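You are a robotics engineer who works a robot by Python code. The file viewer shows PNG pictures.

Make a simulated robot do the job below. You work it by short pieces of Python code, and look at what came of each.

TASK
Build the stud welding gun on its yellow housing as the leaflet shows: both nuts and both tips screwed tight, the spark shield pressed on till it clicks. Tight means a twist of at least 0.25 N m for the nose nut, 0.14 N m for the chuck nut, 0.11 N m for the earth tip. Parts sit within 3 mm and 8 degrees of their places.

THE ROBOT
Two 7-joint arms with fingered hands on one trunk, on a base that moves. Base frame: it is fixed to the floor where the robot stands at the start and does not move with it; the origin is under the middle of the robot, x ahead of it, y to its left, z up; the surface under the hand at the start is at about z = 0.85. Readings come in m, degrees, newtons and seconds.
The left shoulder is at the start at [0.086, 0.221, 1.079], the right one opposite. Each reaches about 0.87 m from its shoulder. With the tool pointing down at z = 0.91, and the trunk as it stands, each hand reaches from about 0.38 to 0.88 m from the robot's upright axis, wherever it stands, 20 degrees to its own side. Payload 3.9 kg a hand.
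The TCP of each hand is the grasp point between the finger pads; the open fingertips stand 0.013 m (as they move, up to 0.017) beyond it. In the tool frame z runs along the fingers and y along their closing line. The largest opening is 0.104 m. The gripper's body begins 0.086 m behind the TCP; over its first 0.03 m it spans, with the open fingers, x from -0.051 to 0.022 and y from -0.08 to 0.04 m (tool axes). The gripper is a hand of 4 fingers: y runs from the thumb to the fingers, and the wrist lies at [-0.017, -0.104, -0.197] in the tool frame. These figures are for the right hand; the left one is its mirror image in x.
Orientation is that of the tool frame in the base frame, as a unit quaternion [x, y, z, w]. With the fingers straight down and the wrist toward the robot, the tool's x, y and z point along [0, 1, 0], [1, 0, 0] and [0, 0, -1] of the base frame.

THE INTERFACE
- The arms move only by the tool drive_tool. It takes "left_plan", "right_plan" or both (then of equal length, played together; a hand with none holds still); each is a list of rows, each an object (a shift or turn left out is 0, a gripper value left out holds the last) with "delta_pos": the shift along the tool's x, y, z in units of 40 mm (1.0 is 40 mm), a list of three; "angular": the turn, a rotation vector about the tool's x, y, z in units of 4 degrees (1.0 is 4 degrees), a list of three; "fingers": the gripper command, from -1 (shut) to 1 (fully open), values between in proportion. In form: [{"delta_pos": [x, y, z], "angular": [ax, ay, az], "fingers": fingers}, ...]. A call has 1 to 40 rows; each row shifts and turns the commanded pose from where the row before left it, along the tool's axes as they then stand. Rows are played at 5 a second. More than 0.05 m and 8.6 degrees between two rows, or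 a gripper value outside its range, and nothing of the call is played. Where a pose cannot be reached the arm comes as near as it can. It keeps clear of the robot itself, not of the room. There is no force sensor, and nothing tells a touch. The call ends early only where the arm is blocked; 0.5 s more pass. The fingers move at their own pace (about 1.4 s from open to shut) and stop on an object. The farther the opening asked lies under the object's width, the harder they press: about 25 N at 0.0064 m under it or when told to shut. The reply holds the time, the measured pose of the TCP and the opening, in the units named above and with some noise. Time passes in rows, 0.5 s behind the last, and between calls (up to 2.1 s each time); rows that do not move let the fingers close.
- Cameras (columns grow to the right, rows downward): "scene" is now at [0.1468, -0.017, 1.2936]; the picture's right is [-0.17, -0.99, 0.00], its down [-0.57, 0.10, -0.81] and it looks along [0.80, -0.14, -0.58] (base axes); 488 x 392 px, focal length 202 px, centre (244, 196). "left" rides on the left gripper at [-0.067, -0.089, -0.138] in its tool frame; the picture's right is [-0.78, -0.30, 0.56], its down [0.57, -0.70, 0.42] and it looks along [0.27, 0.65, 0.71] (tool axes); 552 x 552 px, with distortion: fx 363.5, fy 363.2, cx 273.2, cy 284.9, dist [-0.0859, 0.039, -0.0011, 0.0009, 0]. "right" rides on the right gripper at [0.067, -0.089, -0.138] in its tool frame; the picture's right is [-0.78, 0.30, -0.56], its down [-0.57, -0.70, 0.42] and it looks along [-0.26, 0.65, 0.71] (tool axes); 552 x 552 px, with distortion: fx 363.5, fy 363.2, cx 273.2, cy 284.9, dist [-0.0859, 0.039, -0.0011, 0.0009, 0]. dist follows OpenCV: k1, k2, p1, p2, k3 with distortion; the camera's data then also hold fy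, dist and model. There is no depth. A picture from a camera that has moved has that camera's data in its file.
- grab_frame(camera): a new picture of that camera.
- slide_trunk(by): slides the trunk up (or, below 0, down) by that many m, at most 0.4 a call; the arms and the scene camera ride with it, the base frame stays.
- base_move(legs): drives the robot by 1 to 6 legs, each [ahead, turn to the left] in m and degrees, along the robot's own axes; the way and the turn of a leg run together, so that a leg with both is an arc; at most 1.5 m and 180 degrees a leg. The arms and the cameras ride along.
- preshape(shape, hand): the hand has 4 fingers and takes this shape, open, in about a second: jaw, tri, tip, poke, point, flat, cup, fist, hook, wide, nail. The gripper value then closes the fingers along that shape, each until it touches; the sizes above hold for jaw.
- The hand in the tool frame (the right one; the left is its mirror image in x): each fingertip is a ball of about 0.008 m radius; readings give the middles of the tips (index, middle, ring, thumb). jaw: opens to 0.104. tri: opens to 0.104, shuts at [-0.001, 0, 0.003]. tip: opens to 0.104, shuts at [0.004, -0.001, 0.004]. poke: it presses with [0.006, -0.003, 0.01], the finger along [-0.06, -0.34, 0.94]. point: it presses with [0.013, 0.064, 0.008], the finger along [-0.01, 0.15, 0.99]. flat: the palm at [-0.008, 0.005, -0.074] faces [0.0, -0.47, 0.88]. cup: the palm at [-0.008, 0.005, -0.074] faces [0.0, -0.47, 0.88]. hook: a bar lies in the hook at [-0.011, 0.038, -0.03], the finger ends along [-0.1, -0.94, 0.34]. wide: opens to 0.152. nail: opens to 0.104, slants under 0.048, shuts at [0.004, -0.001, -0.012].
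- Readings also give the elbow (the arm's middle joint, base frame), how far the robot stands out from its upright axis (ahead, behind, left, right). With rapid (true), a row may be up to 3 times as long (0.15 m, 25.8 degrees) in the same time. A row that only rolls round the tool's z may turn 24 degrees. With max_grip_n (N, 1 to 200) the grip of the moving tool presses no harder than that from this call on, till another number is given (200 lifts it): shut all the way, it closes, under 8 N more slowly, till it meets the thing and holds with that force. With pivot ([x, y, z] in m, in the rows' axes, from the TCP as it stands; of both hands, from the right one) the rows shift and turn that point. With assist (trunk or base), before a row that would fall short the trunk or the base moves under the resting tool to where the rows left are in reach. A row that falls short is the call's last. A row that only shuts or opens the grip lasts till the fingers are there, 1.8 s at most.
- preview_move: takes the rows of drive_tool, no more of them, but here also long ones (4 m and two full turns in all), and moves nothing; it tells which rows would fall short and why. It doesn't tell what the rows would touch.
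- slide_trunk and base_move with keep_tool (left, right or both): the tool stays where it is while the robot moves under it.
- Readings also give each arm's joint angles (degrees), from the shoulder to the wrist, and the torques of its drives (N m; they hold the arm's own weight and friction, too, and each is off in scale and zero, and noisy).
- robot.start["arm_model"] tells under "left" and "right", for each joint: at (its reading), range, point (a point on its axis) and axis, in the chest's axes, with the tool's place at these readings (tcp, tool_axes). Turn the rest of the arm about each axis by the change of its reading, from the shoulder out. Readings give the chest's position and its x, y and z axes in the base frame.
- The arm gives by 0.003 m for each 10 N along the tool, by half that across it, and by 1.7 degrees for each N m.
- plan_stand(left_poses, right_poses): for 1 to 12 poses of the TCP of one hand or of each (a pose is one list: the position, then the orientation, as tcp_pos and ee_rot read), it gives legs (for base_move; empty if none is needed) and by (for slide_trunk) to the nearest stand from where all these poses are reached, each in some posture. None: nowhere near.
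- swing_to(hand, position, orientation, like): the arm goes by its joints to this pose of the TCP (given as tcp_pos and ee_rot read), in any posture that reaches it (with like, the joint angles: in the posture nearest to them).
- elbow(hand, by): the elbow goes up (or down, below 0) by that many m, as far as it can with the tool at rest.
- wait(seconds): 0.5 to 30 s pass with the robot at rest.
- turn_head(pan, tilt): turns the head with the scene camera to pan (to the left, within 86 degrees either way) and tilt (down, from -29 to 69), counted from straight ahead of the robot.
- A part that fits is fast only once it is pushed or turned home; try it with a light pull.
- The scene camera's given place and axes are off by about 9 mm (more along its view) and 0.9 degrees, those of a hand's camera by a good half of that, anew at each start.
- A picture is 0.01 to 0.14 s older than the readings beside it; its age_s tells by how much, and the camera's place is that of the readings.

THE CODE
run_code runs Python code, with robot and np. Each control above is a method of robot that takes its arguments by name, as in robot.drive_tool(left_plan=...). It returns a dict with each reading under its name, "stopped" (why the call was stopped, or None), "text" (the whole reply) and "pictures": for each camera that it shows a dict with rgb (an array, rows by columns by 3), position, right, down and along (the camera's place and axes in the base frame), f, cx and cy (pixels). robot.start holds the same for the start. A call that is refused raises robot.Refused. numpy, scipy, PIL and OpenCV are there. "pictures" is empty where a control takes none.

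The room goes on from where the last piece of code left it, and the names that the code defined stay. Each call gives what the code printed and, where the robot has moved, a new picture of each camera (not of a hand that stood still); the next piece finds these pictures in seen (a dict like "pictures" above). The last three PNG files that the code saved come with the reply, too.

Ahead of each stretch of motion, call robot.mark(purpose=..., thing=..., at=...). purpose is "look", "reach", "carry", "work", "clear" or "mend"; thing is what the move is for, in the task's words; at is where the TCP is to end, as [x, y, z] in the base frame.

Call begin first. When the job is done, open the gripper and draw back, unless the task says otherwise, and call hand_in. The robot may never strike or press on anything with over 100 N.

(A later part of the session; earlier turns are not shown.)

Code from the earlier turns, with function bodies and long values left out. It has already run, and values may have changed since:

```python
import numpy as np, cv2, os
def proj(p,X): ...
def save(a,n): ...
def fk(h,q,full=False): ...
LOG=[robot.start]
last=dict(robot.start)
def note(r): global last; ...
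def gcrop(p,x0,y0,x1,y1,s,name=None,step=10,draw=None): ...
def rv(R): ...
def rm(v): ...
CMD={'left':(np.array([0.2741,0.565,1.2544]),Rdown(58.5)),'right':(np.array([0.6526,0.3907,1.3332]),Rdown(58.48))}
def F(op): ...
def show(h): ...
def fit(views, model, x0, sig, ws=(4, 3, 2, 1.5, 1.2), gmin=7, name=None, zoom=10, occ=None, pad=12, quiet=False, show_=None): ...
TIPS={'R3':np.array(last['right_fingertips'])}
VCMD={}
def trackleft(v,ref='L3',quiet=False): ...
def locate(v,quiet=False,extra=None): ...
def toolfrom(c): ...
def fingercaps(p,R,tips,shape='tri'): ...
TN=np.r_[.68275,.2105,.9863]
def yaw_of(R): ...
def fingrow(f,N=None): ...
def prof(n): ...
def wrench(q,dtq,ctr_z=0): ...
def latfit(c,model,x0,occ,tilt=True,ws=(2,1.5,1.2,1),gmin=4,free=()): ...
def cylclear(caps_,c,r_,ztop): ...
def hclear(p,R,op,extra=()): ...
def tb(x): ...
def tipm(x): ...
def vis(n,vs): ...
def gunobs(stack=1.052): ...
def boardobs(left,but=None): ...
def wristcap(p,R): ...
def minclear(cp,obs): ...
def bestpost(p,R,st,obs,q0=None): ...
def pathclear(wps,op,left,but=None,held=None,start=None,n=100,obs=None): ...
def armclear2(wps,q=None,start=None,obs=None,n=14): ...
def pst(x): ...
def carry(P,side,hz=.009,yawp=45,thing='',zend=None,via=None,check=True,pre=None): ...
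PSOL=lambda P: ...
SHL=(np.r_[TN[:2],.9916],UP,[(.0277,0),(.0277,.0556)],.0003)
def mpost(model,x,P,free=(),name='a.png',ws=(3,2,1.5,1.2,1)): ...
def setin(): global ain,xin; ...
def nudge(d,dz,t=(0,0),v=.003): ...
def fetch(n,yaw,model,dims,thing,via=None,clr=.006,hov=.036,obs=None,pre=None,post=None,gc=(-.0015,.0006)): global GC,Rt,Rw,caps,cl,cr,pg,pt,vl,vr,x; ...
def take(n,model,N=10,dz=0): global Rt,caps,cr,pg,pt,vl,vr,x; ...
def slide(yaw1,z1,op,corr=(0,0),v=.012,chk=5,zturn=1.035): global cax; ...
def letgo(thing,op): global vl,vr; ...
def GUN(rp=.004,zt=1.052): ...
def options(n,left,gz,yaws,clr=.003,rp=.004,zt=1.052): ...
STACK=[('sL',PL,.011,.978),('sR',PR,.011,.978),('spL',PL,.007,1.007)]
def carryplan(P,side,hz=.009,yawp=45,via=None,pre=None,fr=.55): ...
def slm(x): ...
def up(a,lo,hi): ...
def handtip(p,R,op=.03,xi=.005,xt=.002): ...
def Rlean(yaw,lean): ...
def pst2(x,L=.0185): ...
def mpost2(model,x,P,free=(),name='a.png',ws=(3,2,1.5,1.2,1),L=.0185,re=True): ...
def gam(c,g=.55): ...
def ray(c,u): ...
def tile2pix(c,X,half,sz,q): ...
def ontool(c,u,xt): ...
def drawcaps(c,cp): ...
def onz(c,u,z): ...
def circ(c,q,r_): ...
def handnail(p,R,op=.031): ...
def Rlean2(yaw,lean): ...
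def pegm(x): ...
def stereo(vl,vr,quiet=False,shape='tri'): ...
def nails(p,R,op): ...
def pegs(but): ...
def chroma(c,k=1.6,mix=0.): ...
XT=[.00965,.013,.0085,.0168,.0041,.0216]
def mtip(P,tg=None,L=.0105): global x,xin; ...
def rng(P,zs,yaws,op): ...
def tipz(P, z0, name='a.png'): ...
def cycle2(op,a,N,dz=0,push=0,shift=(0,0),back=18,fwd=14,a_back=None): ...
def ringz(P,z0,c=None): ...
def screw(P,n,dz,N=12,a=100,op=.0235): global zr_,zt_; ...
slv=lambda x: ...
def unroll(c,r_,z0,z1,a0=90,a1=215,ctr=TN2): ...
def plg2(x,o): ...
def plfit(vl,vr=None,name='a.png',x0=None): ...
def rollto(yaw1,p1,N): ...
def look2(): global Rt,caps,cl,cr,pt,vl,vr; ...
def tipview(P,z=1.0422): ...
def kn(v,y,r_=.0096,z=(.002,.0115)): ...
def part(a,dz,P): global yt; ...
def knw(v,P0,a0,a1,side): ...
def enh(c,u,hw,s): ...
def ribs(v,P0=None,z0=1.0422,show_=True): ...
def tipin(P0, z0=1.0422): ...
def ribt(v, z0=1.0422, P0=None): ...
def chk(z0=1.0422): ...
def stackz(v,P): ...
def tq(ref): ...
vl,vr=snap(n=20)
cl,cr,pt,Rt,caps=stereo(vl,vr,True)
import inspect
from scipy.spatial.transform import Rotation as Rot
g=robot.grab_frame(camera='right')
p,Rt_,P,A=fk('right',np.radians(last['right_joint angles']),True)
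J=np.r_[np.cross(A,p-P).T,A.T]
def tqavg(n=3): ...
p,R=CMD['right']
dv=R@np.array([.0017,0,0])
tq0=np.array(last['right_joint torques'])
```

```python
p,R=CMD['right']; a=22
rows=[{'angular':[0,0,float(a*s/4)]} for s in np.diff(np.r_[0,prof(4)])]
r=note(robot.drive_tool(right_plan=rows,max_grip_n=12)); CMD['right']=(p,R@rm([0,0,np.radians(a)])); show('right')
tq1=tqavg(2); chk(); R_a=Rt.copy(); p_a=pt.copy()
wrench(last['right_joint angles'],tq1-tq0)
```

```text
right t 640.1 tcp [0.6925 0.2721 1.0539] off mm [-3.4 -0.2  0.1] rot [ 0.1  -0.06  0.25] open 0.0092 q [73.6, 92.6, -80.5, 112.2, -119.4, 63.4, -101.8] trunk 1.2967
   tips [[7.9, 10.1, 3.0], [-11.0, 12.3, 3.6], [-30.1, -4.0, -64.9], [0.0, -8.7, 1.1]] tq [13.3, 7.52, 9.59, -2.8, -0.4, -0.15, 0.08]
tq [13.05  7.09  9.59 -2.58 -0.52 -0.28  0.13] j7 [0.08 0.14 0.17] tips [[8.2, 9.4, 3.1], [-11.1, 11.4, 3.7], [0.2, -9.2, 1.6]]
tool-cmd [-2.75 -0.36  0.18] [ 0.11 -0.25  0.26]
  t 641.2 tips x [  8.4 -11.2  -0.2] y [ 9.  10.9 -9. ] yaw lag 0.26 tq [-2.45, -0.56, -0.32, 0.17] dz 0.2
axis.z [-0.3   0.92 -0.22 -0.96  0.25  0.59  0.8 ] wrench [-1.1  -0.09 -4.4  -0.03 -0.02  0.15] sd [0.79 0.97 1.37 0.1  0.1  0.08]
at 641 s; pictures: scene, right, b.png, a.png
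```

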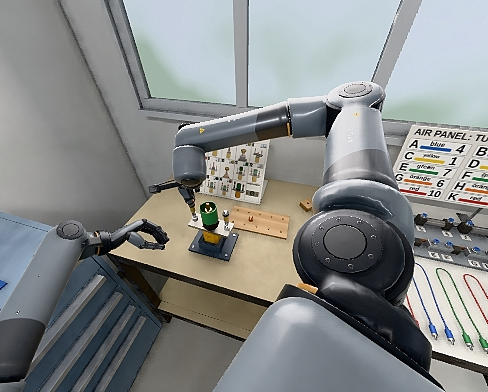

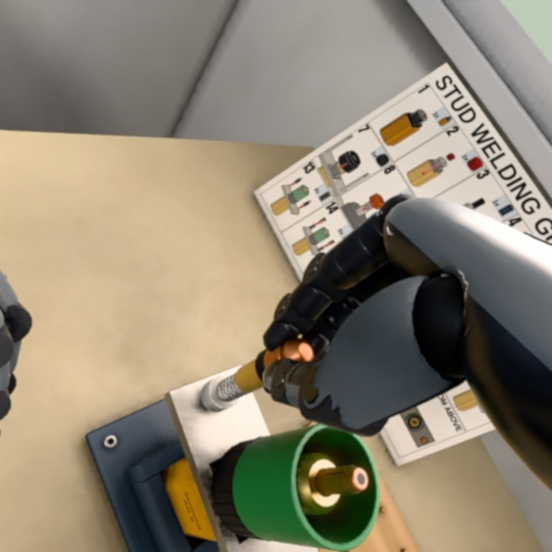

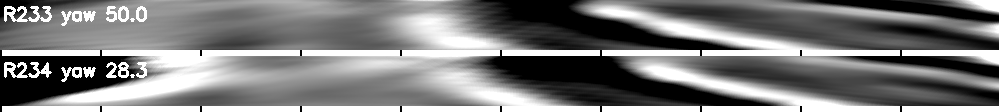

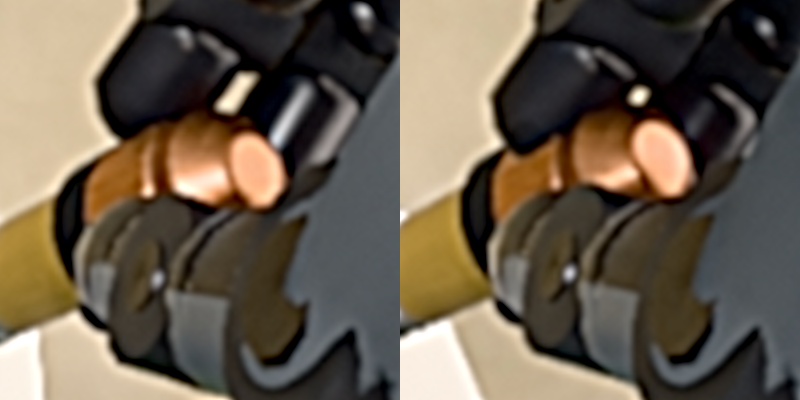

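```python
robot.mark(purpose='clear',thing='earth tip',at=[0.696,0.272,1.054])
fingrow(F(.0245),N=12)
tq2=tqavg(2); chk(); print('spring back deg',np.round(np.degrees(rv(R_a@Rt.T)),3),'mm',np.round((p_a-pt)*1e3,2))
wrench(last['right_joint angles'],tq1-tq2)
q=tipin(np.array([.695,.272])); y=plfit(vl,vr,name='c.png')
```

```text
tq [12.17  5.64  8.69 -1.76  0.08 -0.19  0.06] j7 [0.04 0.09 0.05] tips [[8.3, 19.4, 3.9], [-10.9, 20.3, 3.6], [0.6, -21.0, 3.1]]
tool-cmd [-2.1   0.15  0.46] [ 0.11 -0.29  0.3 ]
  t 643.7 tips x [  8.3 -10.9   0.6] y [ 19.4  20.3 -21. ] yaw lag 0.30 tq [-1.93, 0.08, -0.19, 0.05] dz 0.5
spring back deg [-0.001  0.043 -0.038] mm [-0.66 -0.51 -0.27]
axis.z [-0.29  0.92 -0.22 -0.96  0.25  0.59  0.8 ] wrench [-0.4   1.91 -1.81 -0.02  0.01  0.03] sd [0.79 0.97 1.37 0.1  0.1  0.08]
tip R [696.6  271.32] both [696.13 271.18] zL 1042.20 in tool R [-2.3   1.81 11.97] both [-2.2   1.34 12.07]
L235 centre [682.81 210.18 962.84] tilt/yaw [  0.04  -0.18 -13.08] posts [ 696.94  270.46 1052.19] [ 668.81  149.34 1051.84]
at 644 s; pictures: scene, right, b.png, a.png, c.png
```

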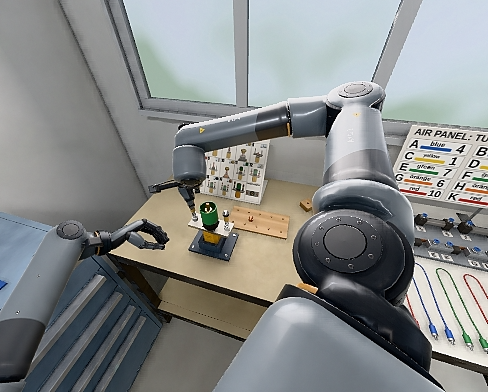

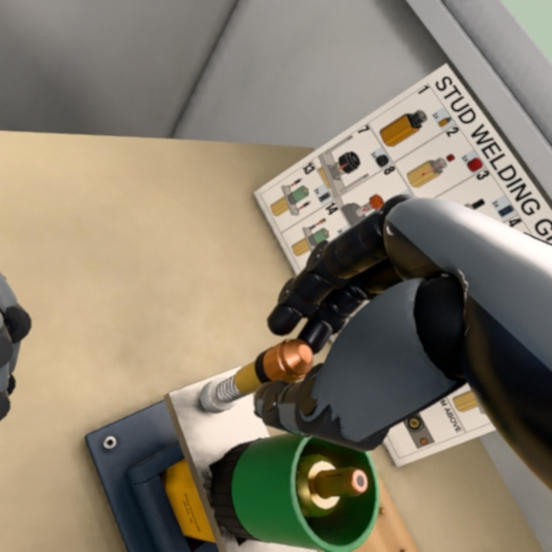

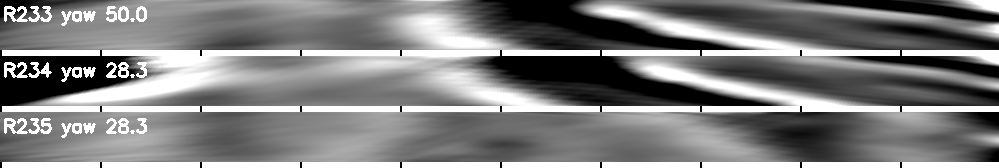

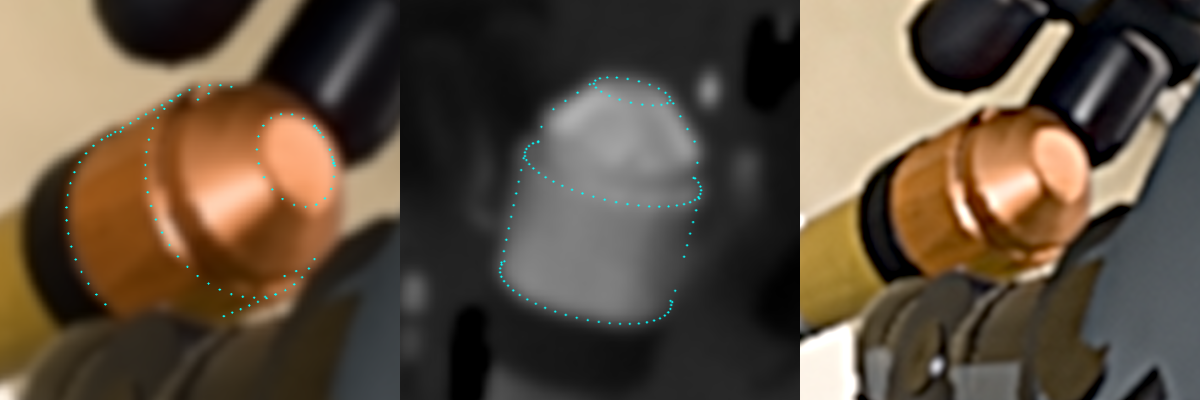

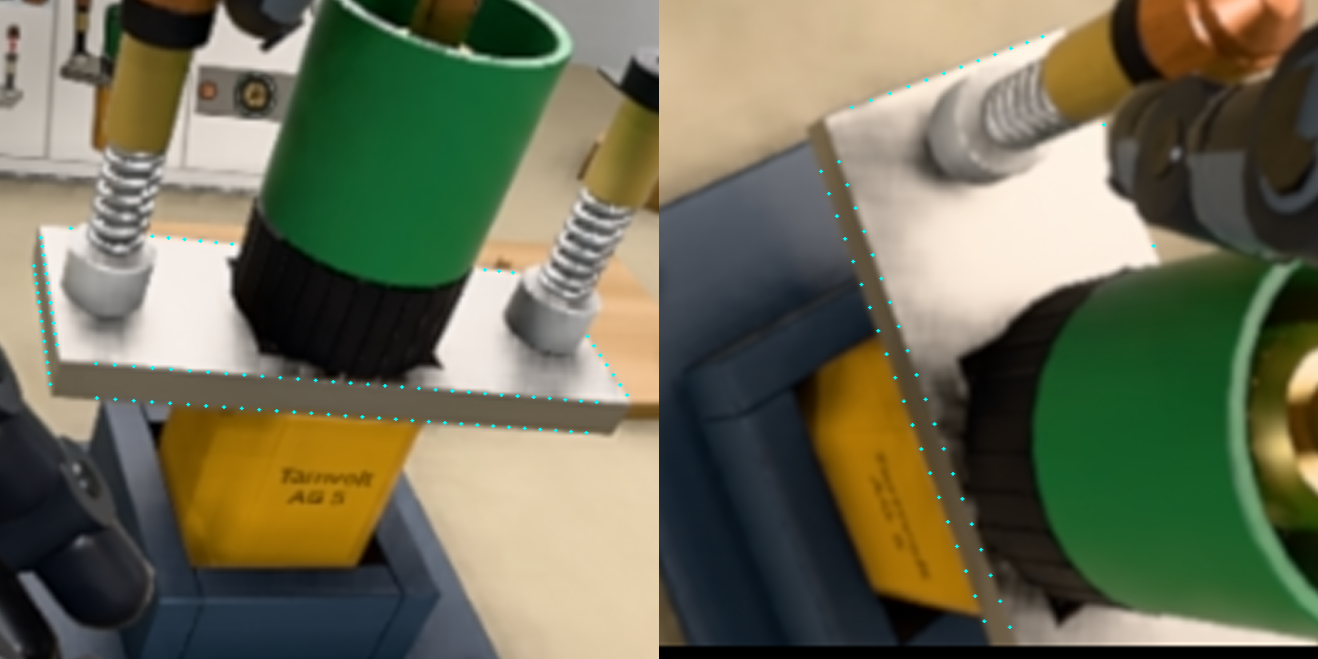

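```python
ks=[k for k in TIPS if int(k[1:])>=200]
for k in ks:
    T=TIPS[k]*1e3; print(k,'yaw %.1f'%yaw_of(VCMD[k][1]),np.round(VCMD[k][0]*1e3,1),np.round(T[0],1),np.round(T[1],1),np.round(T[3],1))
```

```text
R200 yaw -45.0 [ 696.9  272.6 1057.8] [ 8.1 11.5  4.5] [-11.4  12.1   3.1] [  0.9 -14.5   4.1]
R201 yaw -45.0 [ 696.1  272.7 1057.4] [ 8.1 11.5  4.5] [-10.7  13.    3.3] [ -0.1 -15.2   3.7]
R202 yaw -45.0 [ 696.1  272.7 1057.1] [ 8.4 13.   4.5] [-10.8  12.4   2.7] [  0.8 -14.1   2. ]
R203 yaw -45.0 [ 696.1  272.7 1056.8] [ 8.4 12.4  4.7] [-10.8  12.4   2.7] [ -1.8 -14.6   3.2]
R204 yaw -45.0 [ 696.1  272.7 1056.6] [ 8.  11.8  2.3] [-10.3   9.9   3.5] [  0.1 -16.5   1.5]
R205 yaw -45.0 [ 696.1  272.7 1056.1] [ 8.  10.4  5.4] [-10.8  10.3   2. ] [  0.1 -16.5   1.5]
R206 yaw -45.0 [ 696.1  272.7 1055.7] [ 7.8 11.9  3.5] [-10.8  10.3   2. ] [ -1.5 -15.2   2.4]
R207 yaw -45.0 [ 696.1  272.7 1055.2] [ 7.8 11.9  3.5] [-10.8  10.3   2. ] [ -1.5 -15.2   2.4]
R208 yaw -45.0 [ 696.1  272.7 1054.8] [ 8.4 13.   3.5] [-10.8  11.5   3.9] [ -0.3 -13.8   3.2]
R209 yaw -45.0 [ 696.1  272.7 1054.4] [ 8.4 13.   3.5] [-11.   11.9   4. ] [  1.1 -14.1   2.7]
R210 yaw -45.0 [ 696.1  272.7 1054. ] [ 8.3 12.1  4.8] [-10.3  11.5   4. ] [  0.  -16.2   2. ]
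R211 yaw -45.0 [ 696.1  272.7 1053.6] [ 8.3 12.9  5. ] [-10.7  -8.6  -4.9] [ 4.8 -5.   0.7]
R212 yaw -45.0 [ 696.1  272.7 1053.3] [6.8 0.5 0. ] [-11.2  10.5   4. ] [ 1.2 -3.1 -0.3]
R213 yaw -45.0 [ 696.1  272.7 1052.9] [ 7.8 10.9  5.2] [-11.2  -6.8  -3.2] [-0.1 -5.1  0.2]
R214 yaw -45.0 [ 696.1  272.7 1052.9] [ 9.8 19.7  4.1] [-10.9  21.2   3.7] [ -0.2 -21.6   3.5]
R215 yaw -45.0 [ 696.1  272.7 1052.9] [ 9.8 19.7  4.1] [-10.9  21.2   3.7] [ -0.2 -21.6   3.5]
R216 yaw 55.0 [ 697.5  271.6 1053.2] [ 7.5 10.5  3.7] [-11.1   9.    2.3] [ 1.2 -9.4  0.9]
R217 yaw 55.0 [ 697.5  271.6 1053.2] [ 7.5 10.5  3.7] [-11.1   9.    2.3] [ 1.2 -9.4  0.9]
R218 yaw 55.0 [ 697.5  271.6 1053.2] [ 9.7 20.2  4.6] [-11.1  18.9   3.8] [ -0.5 -20.8   3.3]
R219 yaw 55.0 [ 695.4  272.8 1053.2] [ 7.6 12.8  2.8] [-11.5  11.4   3.5] [  0.5 -12.    1.8]
R220 yaw 10.0 [ 696.1  273.5 1053. ] [ 7.7 11.5  2.6] [-10.7  11.8   4.6] [ 1.4 -8.8  1. ]
R221 yaw 10.0 [ 696.1  273.5 1053. ] [ 9.2 20.6  4.1] [-11.1  20.4   3.6] [  0.8 -21.8   2.9]
R222 yaw 10.0 [ 698.8  271.3 1053. ] [ 9.2 20.6  4.1] [-11.1  20.4   3.6] [  0.  -21.    2.9]
R223 yaw 10.0 [ 698.8  271.3 1053. ] [ 8.3 10.7  2.2] [-11.4  10.3   4.1] [ -0.1 -11.    2. ]
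R224 yaw -3.0 [ 698.9  271.3 1053. ] [ 7.7 13.9  3.6] [-11.5   8.5   3.2] [ 1.9 -8.4  0.7]
R225 yaw -3.0 [ 698.9  271.3 1053. ] [ 7.7 13.9  3.6] [-11.5   8.5   3.2] [ 1.9 -8.4  0.7]
R226 yaw -3.0 [ 698.9  271.3 1053. ] [ 8.8 19.9  4.3] [-11.1  19.8   3.7] [ -0.4 -20.9   3.1]
R227 yaw 49.0 [ 697.8  271.2 1053.8] [ 7.8 12.3  4.5] [-11.1  11.9   3.8] [ -1.7 -15.4   3.1]
R228 yaw 4.0 [ 698.3  271.6 1053.6] [6.5 7.4 2.9] [-11.5  11.4   4. ] [ -2.2 -10.7   2. ]
R229 yaw 4.0 [ 698.3  271.6 1053.6] [ 8.8 20.   3.4] [-10.9  20.2   3.3] [ -1.  -20.2   2.4]
R230 yaw 50.0 [ 697.3  271.2 1053.8] [ 8.2 11.9  3. ] [-10.7  11.1   3. ] [  0.1 -13.2   1.2]
R231 yaw 50.0 [ 697.3  271.2 1053.8] [ 8.2 11.9  3. ] [-10.7  11.1   3. ] [  0.1 -13.2   1.2]
R232 yaw 50.0 [ 697.3  271.2 1053.8] [ 9.1 19.8  4.5] [-10.5  20.1   4.2] [  0.3 -22.2   3. ]
R233 yaw 50.0 [ 695.9  272.3 1053.8] [ 8.  11.5  3. ] [-11.3  12.1   3. ] [  1.1 -12.4   1.7]
R234 yaw 28.0 [ 695.9  272.3 1053.8] [8.4 9.  3.1] [-11.2  10.9   3.7] [-0.2 -9.   1.7]
R235 yaw 28.0 [ 695.9  272.3 1053.8] [ 8.3 19.4  3.9] [-10.9  20.3   3.6] [  0.6 -21.    3.1]
at 644 s; pictures: none, as the robot has not moved
```

```python
rows=[]
for k in [227,233,234,235]:
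    c1=trackleft('L%d'%k,quiet=True); c2=locate('R%d'%k,quiet=True); p_,R_=toolfrom(c2)
    T=TIPS['R%d'%k][[0,1,3]]@R_.T+p_
    u=proj(c1,np.array([.696,.271,1.055])); u2=proj(c2,np.array([.696,.271,1.055]))
    a=gcrop(gam(c1,.55),u[0]-55,u[1]-55,u[0]+55,u[1]+55,4,draw=[(proj(c1,T),(0,255,255))])
    b=gcrop(gam(c2,.55),u2[0]-55,u2[1]-55,u2[0]+55,u2[1]+55,4,draw=[(proj(c2,T),(0,255,255))])
    rows.append(np.vstack([a,b]))
save(np.hstack(rows),'a.png')
```

```text
at 644 s; pictures: a.png
```

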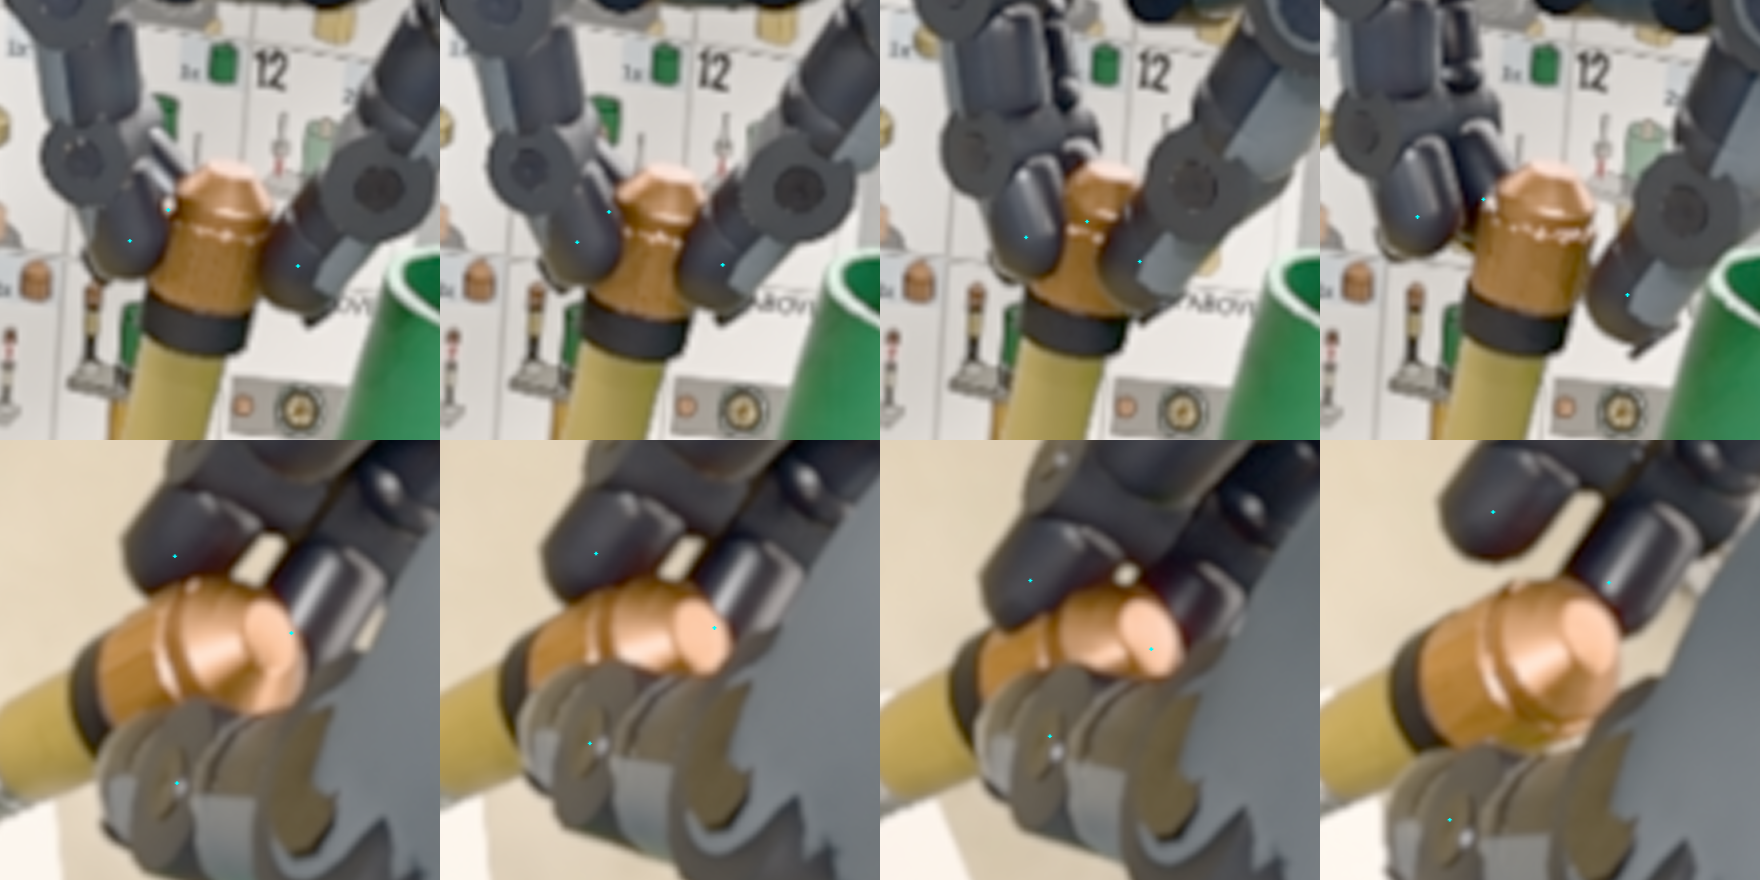

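```python
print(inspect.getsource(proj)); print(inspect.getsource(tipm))
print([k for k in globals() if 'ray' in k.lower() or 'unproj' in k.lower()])
for k in [227,233,234,235]:
    c1=trackleft('L%d'%k,quiet=True); c2=locate('R%d'%k,quiet=True); p_,R_=toolfrom(c2)
    print(k,'left cam in tool',np.round(R_.T@(c1['position']-p_),3),'tcp',np.round(p_*1e3,2))
```

```text
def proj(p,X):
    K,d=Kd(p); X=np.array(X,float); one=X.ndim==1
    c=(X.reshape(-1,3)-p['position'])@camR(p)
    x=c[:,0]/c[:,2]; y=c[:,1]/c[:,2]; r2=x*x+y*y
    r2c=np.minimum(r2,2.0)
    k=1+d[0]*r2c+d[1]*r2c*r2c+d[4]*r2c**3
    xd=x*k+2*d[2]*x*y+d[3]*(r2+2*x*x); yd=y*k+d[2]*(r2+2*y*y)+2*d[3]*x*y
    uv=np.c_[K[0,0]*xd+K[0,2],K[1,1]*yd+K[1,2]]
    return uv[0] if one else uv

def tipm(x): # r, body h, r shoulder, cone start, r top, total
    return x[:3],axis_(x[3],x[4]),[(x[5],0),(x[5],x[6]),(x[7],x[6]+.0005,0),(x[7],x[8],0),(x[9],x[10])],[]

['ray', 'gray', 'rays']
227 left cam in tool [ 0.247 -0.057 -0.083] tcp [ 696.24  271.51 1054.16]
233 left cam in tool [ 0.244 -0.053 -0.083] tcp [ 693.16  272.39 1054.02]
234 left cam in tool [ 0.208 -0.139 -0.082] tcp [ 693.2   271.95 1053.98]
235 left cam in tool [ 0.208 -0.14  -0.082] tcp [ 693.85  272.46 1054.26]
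at 644 s; pictures: none, as the robot has not moved
```

```python
def ribph(v,z0=1.0422,P0=None,lo=85,hi=175,N=14):
    c=locate(v,quiet=True); p,R=toolfrom(c); cp=fingercaps(p,R,TIPS[v],'tri')
    if P0 is None: P0=np.array([.696,.2715])
    y=fit([c],tipm,np.r_[P0,z0,0,0,XT],[.002,.002,.0003,0,0]+[0]*6,occ=[([],cp)],gmin=4,ws=(4,3,2,1.5,1.2,1),quiet=True)
    d=c['position'][:2]-y[:2]; ac=np.degrees(np.arctan2(d[1],d[0]))
    a0=ac-75; u=unroll(c,.0096,y[2]+.0012,y[2]+.0122,a0,a0+150,ctr=y[:2]).mean(2)
    return u,a0,y
ims=[]
for k in [214,218,221,222,226,229,232,235]:
    u,a0,y=ribph('R%d'%k); un=u/(cv2.GaussianBlur(u,(0,0),sigmaX=70,sigmaY=1)+3)
    im=np.ascontiguousarray(np.clip(128+(un-.97)*1100,0,255).astype(np.uint8)); cv2.putText(im,'%d a0 %.1f'%(k,a0),(3,20),0,.6,255,2); ims.append(im[:, :1490]); print(k,u.shape,np.round(y[:3]*1e3,2))
save(np.dstack([np.vstack(ims)]*3),'a.png')
```

```text
214 (55, 1500) [ 695.65  270.14 1042.19]
218 (55, 1500) [ 694.46  272.23 1042.24]
221 (55, 1500) [ 697.34  270.99 1042.34]
222 (55, 1500) [ 696.51  270.99 1042.46]
226 (55, 1500) [ 697.2   271.26 1042.34]
229 (55, 1500) [ 697.18  271.49 1042.32]
232 (55, 1500) [ 695.28  272.18 1042.29]
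235 (55, 1500) [ 696.53  271.32 1042.39]
at 644 s; pictures: a.png
```

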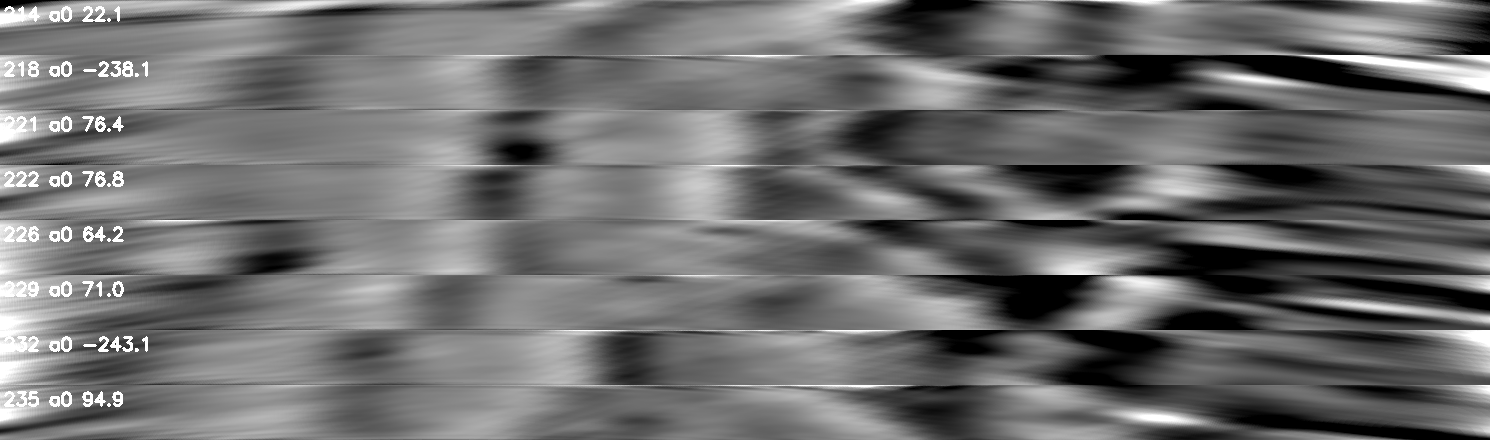

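```python
def ribL(k,P0=np.array([.696,.2715]),z0=1.0422):
    c1=trackleft('L%d'%k,quiet=True); c2=locate('R%d'%k,quiet=True); p_,R_=toolfrom(c2); cp=fingercaps(p_,R_,TIPS['R%d'%k],'tri')
    a,l1,i2=latfit(chroma(c1),tipm,np.r_[P0,z0,0,0,XT],([SHL],cp),ws=(3,2,1.5,1.2,1),tilt=False)
    d=c1['position'][:2]-a[:2]; ac=np.degrees(np.arctan2(d[1],d[0])); a0=round(ac-60)
    a0=90
    u=unroll(c1,.0096,a[2]+.0005,a[2]+.0165,a0,a0+130,ctr=a[:2]).mean(2)
    return u[:80,:1290],a0,a,ac
ims=[]
for k in [214,215,218,221,222,226,227,229,232,233,235]:
    u,a0,y,ac=ribL(k); un=u/(cv2.GaussianBlur(u,(0,0),sigmaX=90,sigmaY=1)+3)
    im=np.ascontiguousarray(np.clip(128+(un-.97)*900,0,255).astype(np.uint8)); cv2.putText(im,'%d'%(k),(3,20),0,.6,255,2); ims.append(im); print(k,u.shape,np.round(y[:3]*1e3,2),round(ac))
save(np.dstack([np.vstack(ims)]*3),'a.png')
```

```text
214 (80, 1290) [ 695.82  271.15 1042.86] 152
215 (80, 1290) [ 695.83  271.17 1042.88] 152
218 (80, 1290) [ 695.9   271.32 1041.95] 152
221 (80, 1290) [ 695.64  270.81 1042.49] 152
222 (80, 1290) [ 695.62  270.78 1042.41] 152
226 (80, 1290) [ 695.92  271.34 1042.48] 152
227 (80, 1290) [ 695.93  271.37 1042.4 ] 152
229 (80, 1290) [ 695.8   271.12 1042.58] 152
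232 (80, 1290) [ 695.97  271.44 1042.2 ] 152
233 (80, 1290) [ 695.75  271.03 1041.58] 152
235 (80, 1290) [ 695.81  271.14 1042.44] 152
at 644 s; pictures: a.png
```

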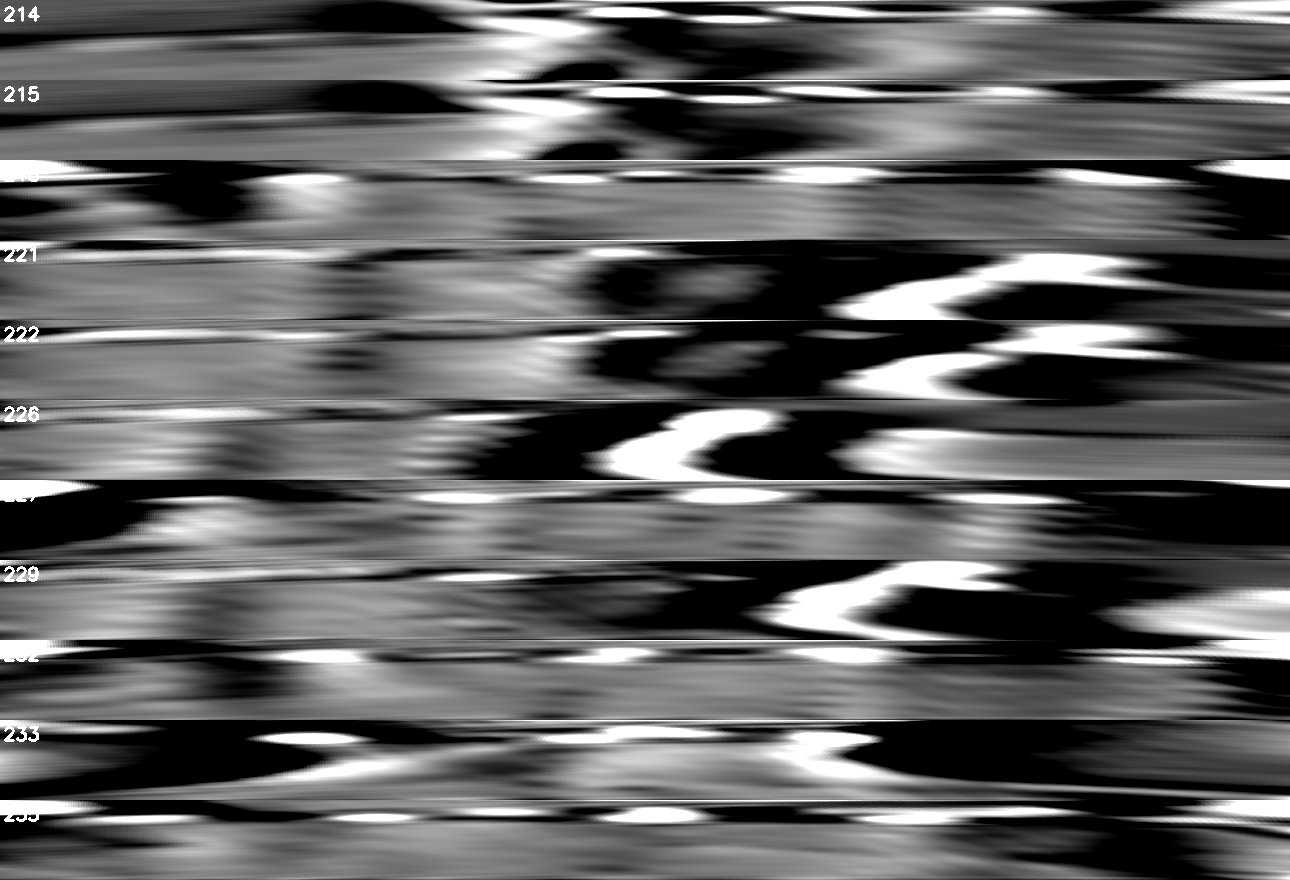

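```python
def prof_z(k,zs,ang=(135,170),r_=None,P=None):
    c1=trackleft('L%d'%k,quiet=True)
    return c1
CL={k:trackleft('L%d'%k,quiet=True) for k in range(196,236)}
ims=[]
for k in [199,201,203,205,207,209,210,214,218,222,226,229,232,235]:
    c1=CL[k]; 
    # upright strip through the post's axis, facing the camera
    P=np.array([.696,.271]); d=c1['position'][:2]-P; d/=np.linalg.norm(d); l=np.array([-d[1],d[0]])
    s=np.arange(-.014,.014,.0002); zs=np.arange(1.072,.955,-.0002)
    X=np.stack([P[0]+l[0]*s[None,:]+0*zs[:,None],P[1]+l[1]*s[None,:]+0*zs[:,None],0*s[None,:]+zs[:,None]],-1)
    uv=proj(c1,X.reshape(-1,3)).reshape(len(zs),len(s),2).astype(np.float32)
    im=cv2.remap(gam(c1,.7)['rgbf'].astype(np.float32),uv[...,0],uv[...,1],cv2.INTER_CUBIC)
    im=np.ascontiguousarray(np.clip(im,0,255).astype(np.uint8)); cv2.putText(im,str(k),(3,14),0,.5,(255,0,0),1); ims.append(im)
im=np.hstack(ims); 
save(im,'a.png')
```

```text
at 644 s; pictures: a.png
```

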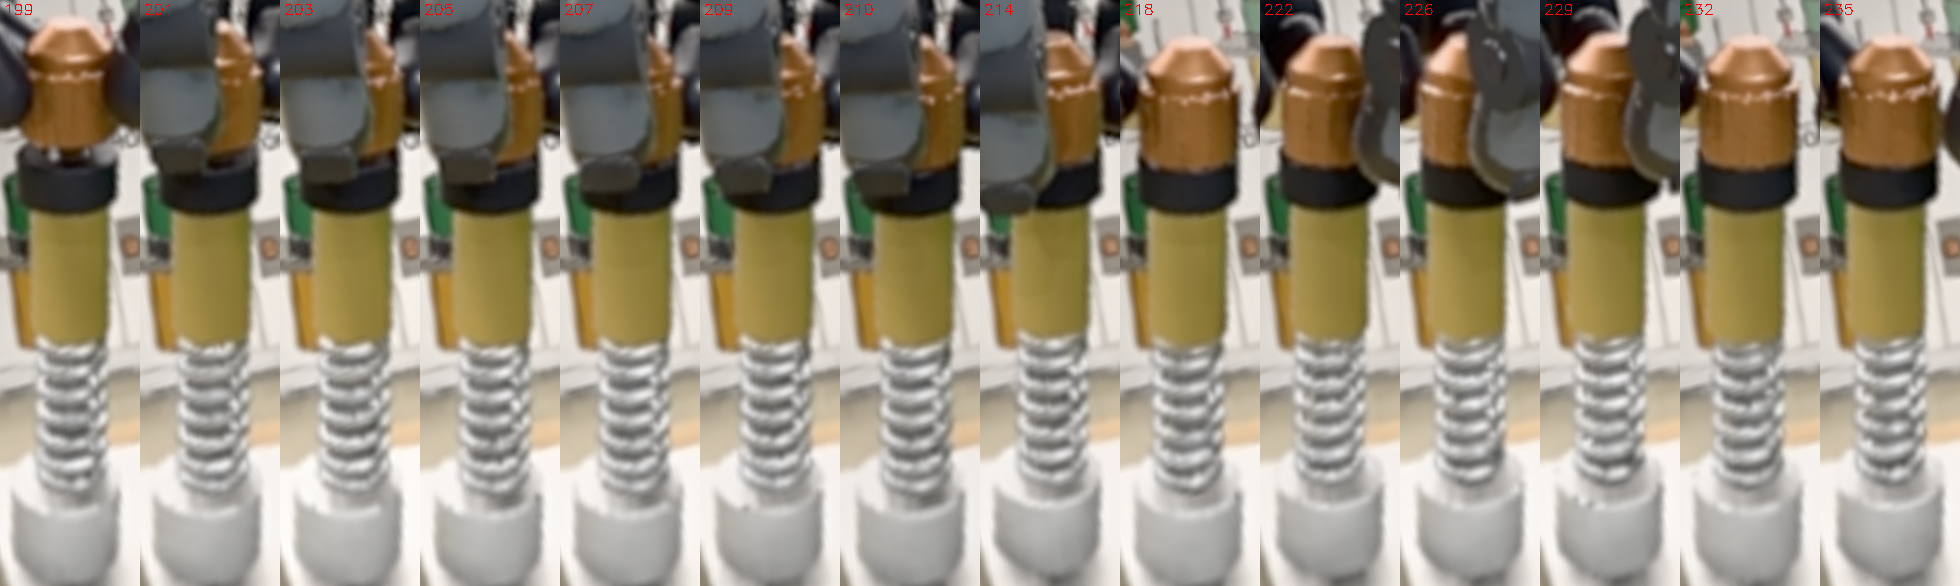

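```python
from scipy.optimize import least_squares
from scipy.ndimage import map_coordinates, gaussian_filter
def strip(k,P=np.array([.696,.271])):
    c1=CL[k] if k in CL else trackleft('L%d'%k,quiet=True); d=c1['position'][:2]-P; d/=np.linalg.norm(d); l=np.array([-d[1],d[0]])
    s=np.arange(-.014,.014,.0002); zs=np.arange(1.072,.955,-.0002)
    X=np.stack([P[0]+l[0]*s[None,:]+0*zs[:,None],P[1]+l[1]*s[None,:]+0*zs[:,None],0*s[None,:]+zs[:,None]],-1)
    uv=proj(c1,X.reshape(-1,3)).reshape(len(zs),len(s),2).astype(np.float32)
    return cv2.remap(gam(c1,.7)['rgbf'].astype(np.float32),uv[...,0],uv[...,1],cv2.INTER_CUBIC)
def reg(a,b,r0,r1,c0,c1,vert=False,d0=(0,0)):
    yy,xx=np.mgrid[r0:r1,c0:c1]; A=a[r0:r1,c0:c1]
    def res(d):
        B=np.stack([map_coordinates(b[...,i],[yy+d[0],xx+(d0[1] if vert else d[1])],order=1) for i in range(3)],-1)
        return np.r_[((B-B.mean((0,1)))-(A-A.mean((0,1)))).ravel(),d[1]*1e-3]
    return least_squares(res,np.array(d0,float)+.01,diff_step=None,loss='soft_l1',f_scale=8,x_scale=1).x
S0=strip(232)
for k in [199,200,201,203,205,207,209,210,214,218,221,222,226,227,229,232,235]:
    S=strip(k); sp=reg(S0,S,490,580,25,115); rg=reg(S0,S,198,228,45,105,True,sp); sl=reg(S0,S,325,352,45,100,True,sp)
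    c0,c1=(45,95) if k in(199,218,227,232,235) else ((88,108) if k<=214 else (30,55))
    tb=reg(S0,S,150,185,c0,c1,True,sp if k>207 else sp+[-(210-k)*1.7,0]); tt=reg(S0,S,50,125,c0,c1,True,sp if k>207 else sp+[-(210-k)*1.7,0])
    print(k,'spacer',np.round(sp*.2,2),'rel z: ring bottom %.2f sleeve bottom %.2f tip bottom %.2f tip shoulder %.2f'%tuple(-.2*(q[0]-sp[0]) for q in (rg,sl,tb,tt)))
```

```text
199 spacer [ 0.29 -0.01] rel z: ring bottom -0.15 sleeve bottom 0.00 tip bottom 3.74 tip shoulder 4.10
200 spacer [0.27 0.  ] rel z: ring bottom -0.27 sleeve bottom -0.00 tip bottom 1.87 tip shoulder 3.44
201 spacer [ 0.26 -0.01] rel z: ring bottom -0.30 sleeve bottom -0.00 tip bottom 3.23 tip shoulder 3.22
203 spacer [0.29 0.  ] rel z: ring bottom -0.03 sleeve bottom -0.00 tip bottom 2.55 tip shoulder 2.54
205 spacer [0.57 0.  ] rel z: ring bottom -0.00 sleeve bottom 0.00 tip bottom 1.65 tip shoulder 1.96
207 spacer [0.41 0.01] rel z: ring bottom -0.01 sleeve bottom -0.00 tip bottom 1.02 tip shoulder 1.54
209 spacer [0.   0.14] rel z: ring bottom -0.06 sleeve bottom -0.00 tip bottom -0.00 tip shoulder 0.12
210 spacer [0.16 0.01] rel z: ring bottom -0.81 sleeve bottom -0.00 tip bottom -0.31 tip shoulder -0.03
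214 spacer [-0.64  0.  ] rel z: ring bottom -0.26 sleeve bottom 0.02 tip bottom -0.32 tip shoulder 0.06
218 spacer [ 0.35 -0.  ] rel z: ring bottom -0.10 sleeve bottom -0.00 tip bottom -0.01 tip shoulder 0.05
221 spacer [-0.24  0.17] rel z: ring bottom 0.12 sleeve bottom 0.25 tip bottom 0.02 tip shoulder -0.01
222 spacer [-0.37  0.12] rel z: ring bottom -0.00 sleeve bottom 0.13 tip bottom 0.01 tip shoulder -0.10
226 spacer [-0.43  0.15] rel z: ring bottom 0.02 sleeve bottom 0.09 tip bottom -0.02 tip shoulder -0.27
227 spacer [-0.56  0.09] rel z: ring bottom -0.02 sleeve bottom 0.13 tip bottom -0.26 tip shoulder -0.05
229 spacer [-0.54  0.06] rel z: ring bottom 0.01 sleeve bottom 0.01 tip bottom 0.18 tip shoulder -0.27
232 spacer [0. 0.] rel z: ring bottom 0.00 sleeve bottom 0.00 tip bottom 0.00 tip shoulder 0.00
235 spacer [-0.53  0.12] rel z: ring bottom -0.13 sleeve bottom -0.00 tip bottom -0.16 tip shoulder -0.17
at 644 s; pictures: none, as the robot has not moved
```

```python
for i,l in enumerate(LOG):
    if 'right_fingertips' not in l or i<143 or i>223: continue
    T=np.array(l['right_fingertips'])*1e3; p=np.array(l['right_tcp_pos'])
    a,b,c=T[0,:2],T[1,:2],T[3,:2]
    M=2*np.array([b-a,c-a]); o=np.linalg.solve(M,[b@b-a@a,c@c-a@a])
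    print(i,l['time'],np.round(p*1e3),'op',l['right_opening'],'circ',np.round(o,1),'r-8 %.1f'%(np.linalg.norm(a-o)-8))
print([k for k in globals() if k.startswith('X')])
for k in [k for k in globals() if k.startswith('X')]:
    try:
        v=np.array(globals()[k],float)
        if v.size<20: print(k,np.round(v*1e3,2))
    except Exception: pass
print(STACK)
```

```text
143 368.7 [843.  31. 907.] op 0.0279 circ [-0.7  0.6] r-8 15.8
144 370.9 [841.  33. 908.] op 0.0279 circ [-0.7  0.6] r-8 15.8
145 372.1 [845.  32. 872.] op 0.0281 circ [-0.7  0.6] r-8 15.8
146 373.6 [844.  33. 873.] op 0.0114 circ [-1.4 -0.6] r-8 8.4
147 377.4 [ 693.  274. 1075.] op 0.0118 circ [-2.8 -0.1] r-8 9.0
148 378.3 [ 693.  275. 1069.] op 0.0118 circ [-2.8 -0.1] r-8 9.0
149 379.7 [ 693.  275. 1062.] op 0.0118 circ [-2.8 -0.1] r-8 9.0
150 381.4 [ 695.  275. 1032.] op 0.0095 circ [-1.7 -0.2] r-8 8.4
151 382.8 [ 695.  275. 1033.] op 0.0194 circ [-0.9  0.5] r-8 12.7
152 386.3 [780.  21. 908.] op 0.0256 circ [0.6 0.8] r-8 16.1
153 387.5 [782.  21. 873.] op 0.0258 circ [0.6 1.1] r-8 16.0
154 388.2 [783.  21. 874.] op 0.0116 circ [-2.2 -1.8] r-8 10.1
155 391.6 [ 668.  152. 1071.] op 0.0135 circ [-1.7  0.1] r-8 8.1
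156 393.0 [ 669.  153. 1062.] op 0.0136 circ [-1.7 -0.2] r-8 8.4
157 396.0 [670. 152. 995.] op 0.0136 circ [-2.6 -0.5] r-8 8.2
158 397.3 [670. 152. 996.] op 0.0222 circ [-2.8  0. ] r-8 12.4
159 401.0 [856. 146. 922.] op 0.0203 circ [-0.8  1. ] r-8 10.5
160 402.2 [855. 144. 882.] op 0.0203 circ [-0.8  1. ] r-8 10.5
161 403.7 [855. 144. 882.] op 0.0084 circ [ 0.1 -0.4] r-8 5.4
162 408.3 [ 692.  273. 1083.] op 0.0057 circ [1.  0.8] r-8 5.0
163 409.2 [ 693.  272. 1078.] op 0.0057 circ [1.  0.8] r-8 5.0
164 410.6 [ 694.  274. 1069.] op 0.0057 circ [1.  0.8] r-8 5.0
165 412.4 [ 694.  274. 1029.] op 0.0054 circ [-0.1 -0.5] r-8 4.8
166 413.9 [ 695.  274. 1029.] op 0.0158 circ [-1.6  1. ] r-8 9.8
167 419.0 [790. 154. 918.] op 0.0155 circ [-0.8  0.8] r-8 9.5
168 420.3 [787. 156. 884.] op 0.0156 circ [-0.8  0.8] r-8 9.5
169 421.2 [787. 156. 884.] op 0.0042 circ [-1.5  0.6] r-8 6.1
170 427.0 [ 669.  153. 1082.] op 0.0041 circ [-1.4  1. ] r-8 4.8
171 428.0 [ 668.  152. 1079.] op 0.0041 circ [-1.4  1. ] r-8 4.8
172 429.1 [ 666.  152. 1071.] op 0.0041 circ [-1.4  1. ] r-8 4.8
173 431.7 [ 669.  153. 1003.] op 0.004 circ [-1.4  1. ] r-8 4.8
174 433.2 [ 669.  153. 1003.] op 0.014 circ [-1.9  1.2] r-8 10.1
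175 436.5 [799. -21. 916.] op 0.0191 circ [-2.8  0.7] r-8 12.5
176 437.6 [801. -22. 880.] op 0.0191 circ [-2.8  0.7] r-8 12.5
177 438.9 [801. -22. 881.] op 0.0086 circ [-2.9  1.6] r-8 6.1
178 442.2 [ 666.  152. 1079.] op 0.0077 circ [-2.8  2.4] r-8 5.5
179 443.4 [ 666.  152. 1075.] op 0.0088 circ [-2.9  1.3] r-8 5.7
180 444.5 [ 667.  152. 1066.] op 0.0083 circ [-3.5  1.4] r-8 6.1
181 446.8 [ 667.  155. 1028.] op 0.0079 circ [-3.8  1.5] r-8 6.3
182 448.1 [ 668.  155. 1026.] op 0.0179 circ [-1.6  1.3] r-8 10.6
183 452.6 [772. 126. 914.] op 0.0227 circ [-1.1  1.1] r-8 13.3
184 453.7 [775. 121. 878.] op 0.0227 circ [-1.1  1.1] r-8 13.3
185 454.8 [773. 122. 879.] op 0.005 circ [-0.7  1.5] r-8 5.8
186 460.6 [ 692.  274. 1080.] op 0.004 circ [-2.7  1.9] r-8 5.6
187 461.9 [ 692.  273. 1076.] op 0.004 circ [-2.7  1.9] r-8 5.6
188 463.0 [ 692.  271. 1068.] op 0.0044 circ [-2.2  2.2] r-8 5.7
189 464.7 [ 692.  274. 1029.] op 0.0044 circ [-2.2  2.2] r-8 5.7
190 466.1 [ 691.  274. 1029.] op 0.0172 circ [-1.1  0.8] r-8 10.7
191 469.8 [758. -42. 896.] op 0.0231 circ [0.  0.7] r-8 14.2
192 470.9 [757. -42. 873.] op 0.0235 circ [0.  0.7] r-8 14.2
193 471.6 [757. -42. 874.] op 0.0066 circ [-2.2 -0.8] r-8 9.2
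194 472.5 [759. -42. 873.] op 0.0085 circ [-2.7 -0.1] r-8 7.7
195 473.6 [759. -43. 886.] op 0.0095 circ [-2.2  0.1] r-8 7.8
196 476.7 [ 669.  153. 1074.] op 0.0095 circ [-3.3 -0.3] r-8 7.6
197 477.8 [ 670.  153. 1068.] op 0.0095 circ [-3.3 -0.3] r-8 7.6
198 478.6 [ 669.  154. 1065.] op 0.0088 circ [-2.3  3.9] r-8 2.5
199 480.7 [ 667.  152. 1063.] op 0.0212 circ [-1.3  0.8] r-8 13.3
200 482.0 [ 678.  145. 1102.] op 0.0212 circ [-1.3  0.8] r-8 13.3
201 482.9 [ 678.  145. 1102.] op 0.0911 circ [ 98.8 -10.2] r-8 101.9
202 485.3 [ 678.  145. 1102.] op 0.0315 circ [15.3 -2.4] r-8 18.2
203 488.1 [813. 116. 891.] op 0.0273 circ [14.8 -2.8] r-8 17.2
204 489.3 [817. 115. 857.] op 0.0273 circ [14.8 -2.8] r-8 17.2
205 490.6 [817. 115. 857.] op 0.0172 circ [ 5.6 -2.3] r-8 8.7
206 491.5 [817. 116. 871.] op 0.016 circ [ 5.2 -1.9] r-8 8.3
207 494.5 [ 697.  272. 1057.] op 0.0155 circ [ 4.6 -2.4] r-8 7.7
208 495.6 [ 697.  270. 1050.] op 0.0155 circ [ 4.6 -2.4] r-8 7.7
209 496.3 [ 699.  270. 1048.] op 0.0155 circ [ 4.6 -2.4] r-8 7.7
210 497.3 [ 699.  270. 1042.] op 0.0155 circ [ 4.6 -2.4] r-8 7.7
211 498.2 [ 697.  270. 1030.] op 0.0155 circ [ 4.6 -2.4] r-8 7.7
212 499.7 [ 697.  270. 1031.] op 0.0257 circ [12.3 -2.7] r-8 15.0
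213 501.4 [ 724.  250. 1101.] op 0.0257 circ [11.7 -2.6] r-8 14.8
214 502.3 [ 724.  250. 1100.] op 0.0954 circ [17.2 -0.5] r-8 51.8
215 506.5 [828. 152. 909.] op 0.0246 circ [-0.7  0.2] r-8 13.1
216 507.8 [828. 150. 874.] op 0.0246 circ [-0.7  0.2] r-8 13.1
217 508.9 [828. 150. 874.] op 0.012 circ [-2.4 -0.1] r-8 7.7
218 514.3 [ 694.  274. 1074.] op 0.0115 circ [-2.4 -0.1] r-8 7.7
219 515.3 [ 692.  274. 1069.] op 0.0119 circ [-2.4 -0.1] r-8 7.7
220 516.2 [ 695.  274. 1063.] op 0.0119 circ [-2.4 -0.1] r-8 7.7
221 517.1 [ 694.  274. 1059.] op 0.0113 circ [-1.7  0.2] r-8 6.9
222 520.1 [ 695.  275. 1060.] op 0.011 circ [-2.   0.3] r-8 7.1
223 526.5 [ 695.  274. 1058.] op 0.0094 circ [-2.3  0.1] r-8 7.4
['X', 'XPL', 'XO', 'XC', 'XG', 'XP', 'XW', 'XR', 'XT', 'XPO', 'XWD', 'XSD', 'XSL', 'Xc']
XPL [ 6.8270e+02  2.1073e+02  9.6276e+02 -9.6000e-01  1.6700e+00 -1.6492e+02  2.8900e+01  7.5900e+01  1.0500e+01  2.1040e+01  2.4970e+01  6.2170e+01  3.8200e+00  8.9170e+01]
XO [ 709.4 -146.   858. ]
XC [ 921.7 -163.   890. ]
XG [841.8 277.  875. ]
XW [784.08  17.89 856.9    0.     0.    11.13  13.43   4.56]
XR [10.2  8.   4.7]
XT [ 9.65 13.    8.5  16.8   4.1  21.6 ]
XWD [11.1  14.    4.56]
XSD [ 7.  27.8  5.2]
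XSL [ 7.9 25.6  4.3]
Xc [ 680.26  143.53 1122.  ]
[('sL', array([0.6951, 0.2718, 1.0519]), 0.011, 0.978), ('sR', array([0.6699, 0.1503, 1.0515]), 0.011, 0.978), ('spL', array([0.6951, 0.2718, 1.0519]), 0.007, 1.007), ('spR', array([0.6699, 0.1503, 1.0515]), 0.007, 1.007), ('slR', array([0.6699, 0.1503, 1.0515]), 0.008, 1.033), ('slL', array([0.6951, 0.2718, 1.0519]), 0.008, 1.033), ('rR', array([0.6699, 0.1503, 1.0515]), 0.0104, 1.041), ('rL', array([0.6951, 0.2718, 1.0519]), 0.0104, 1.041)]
at 644 s; pictures: none, as the robot has not moved
```

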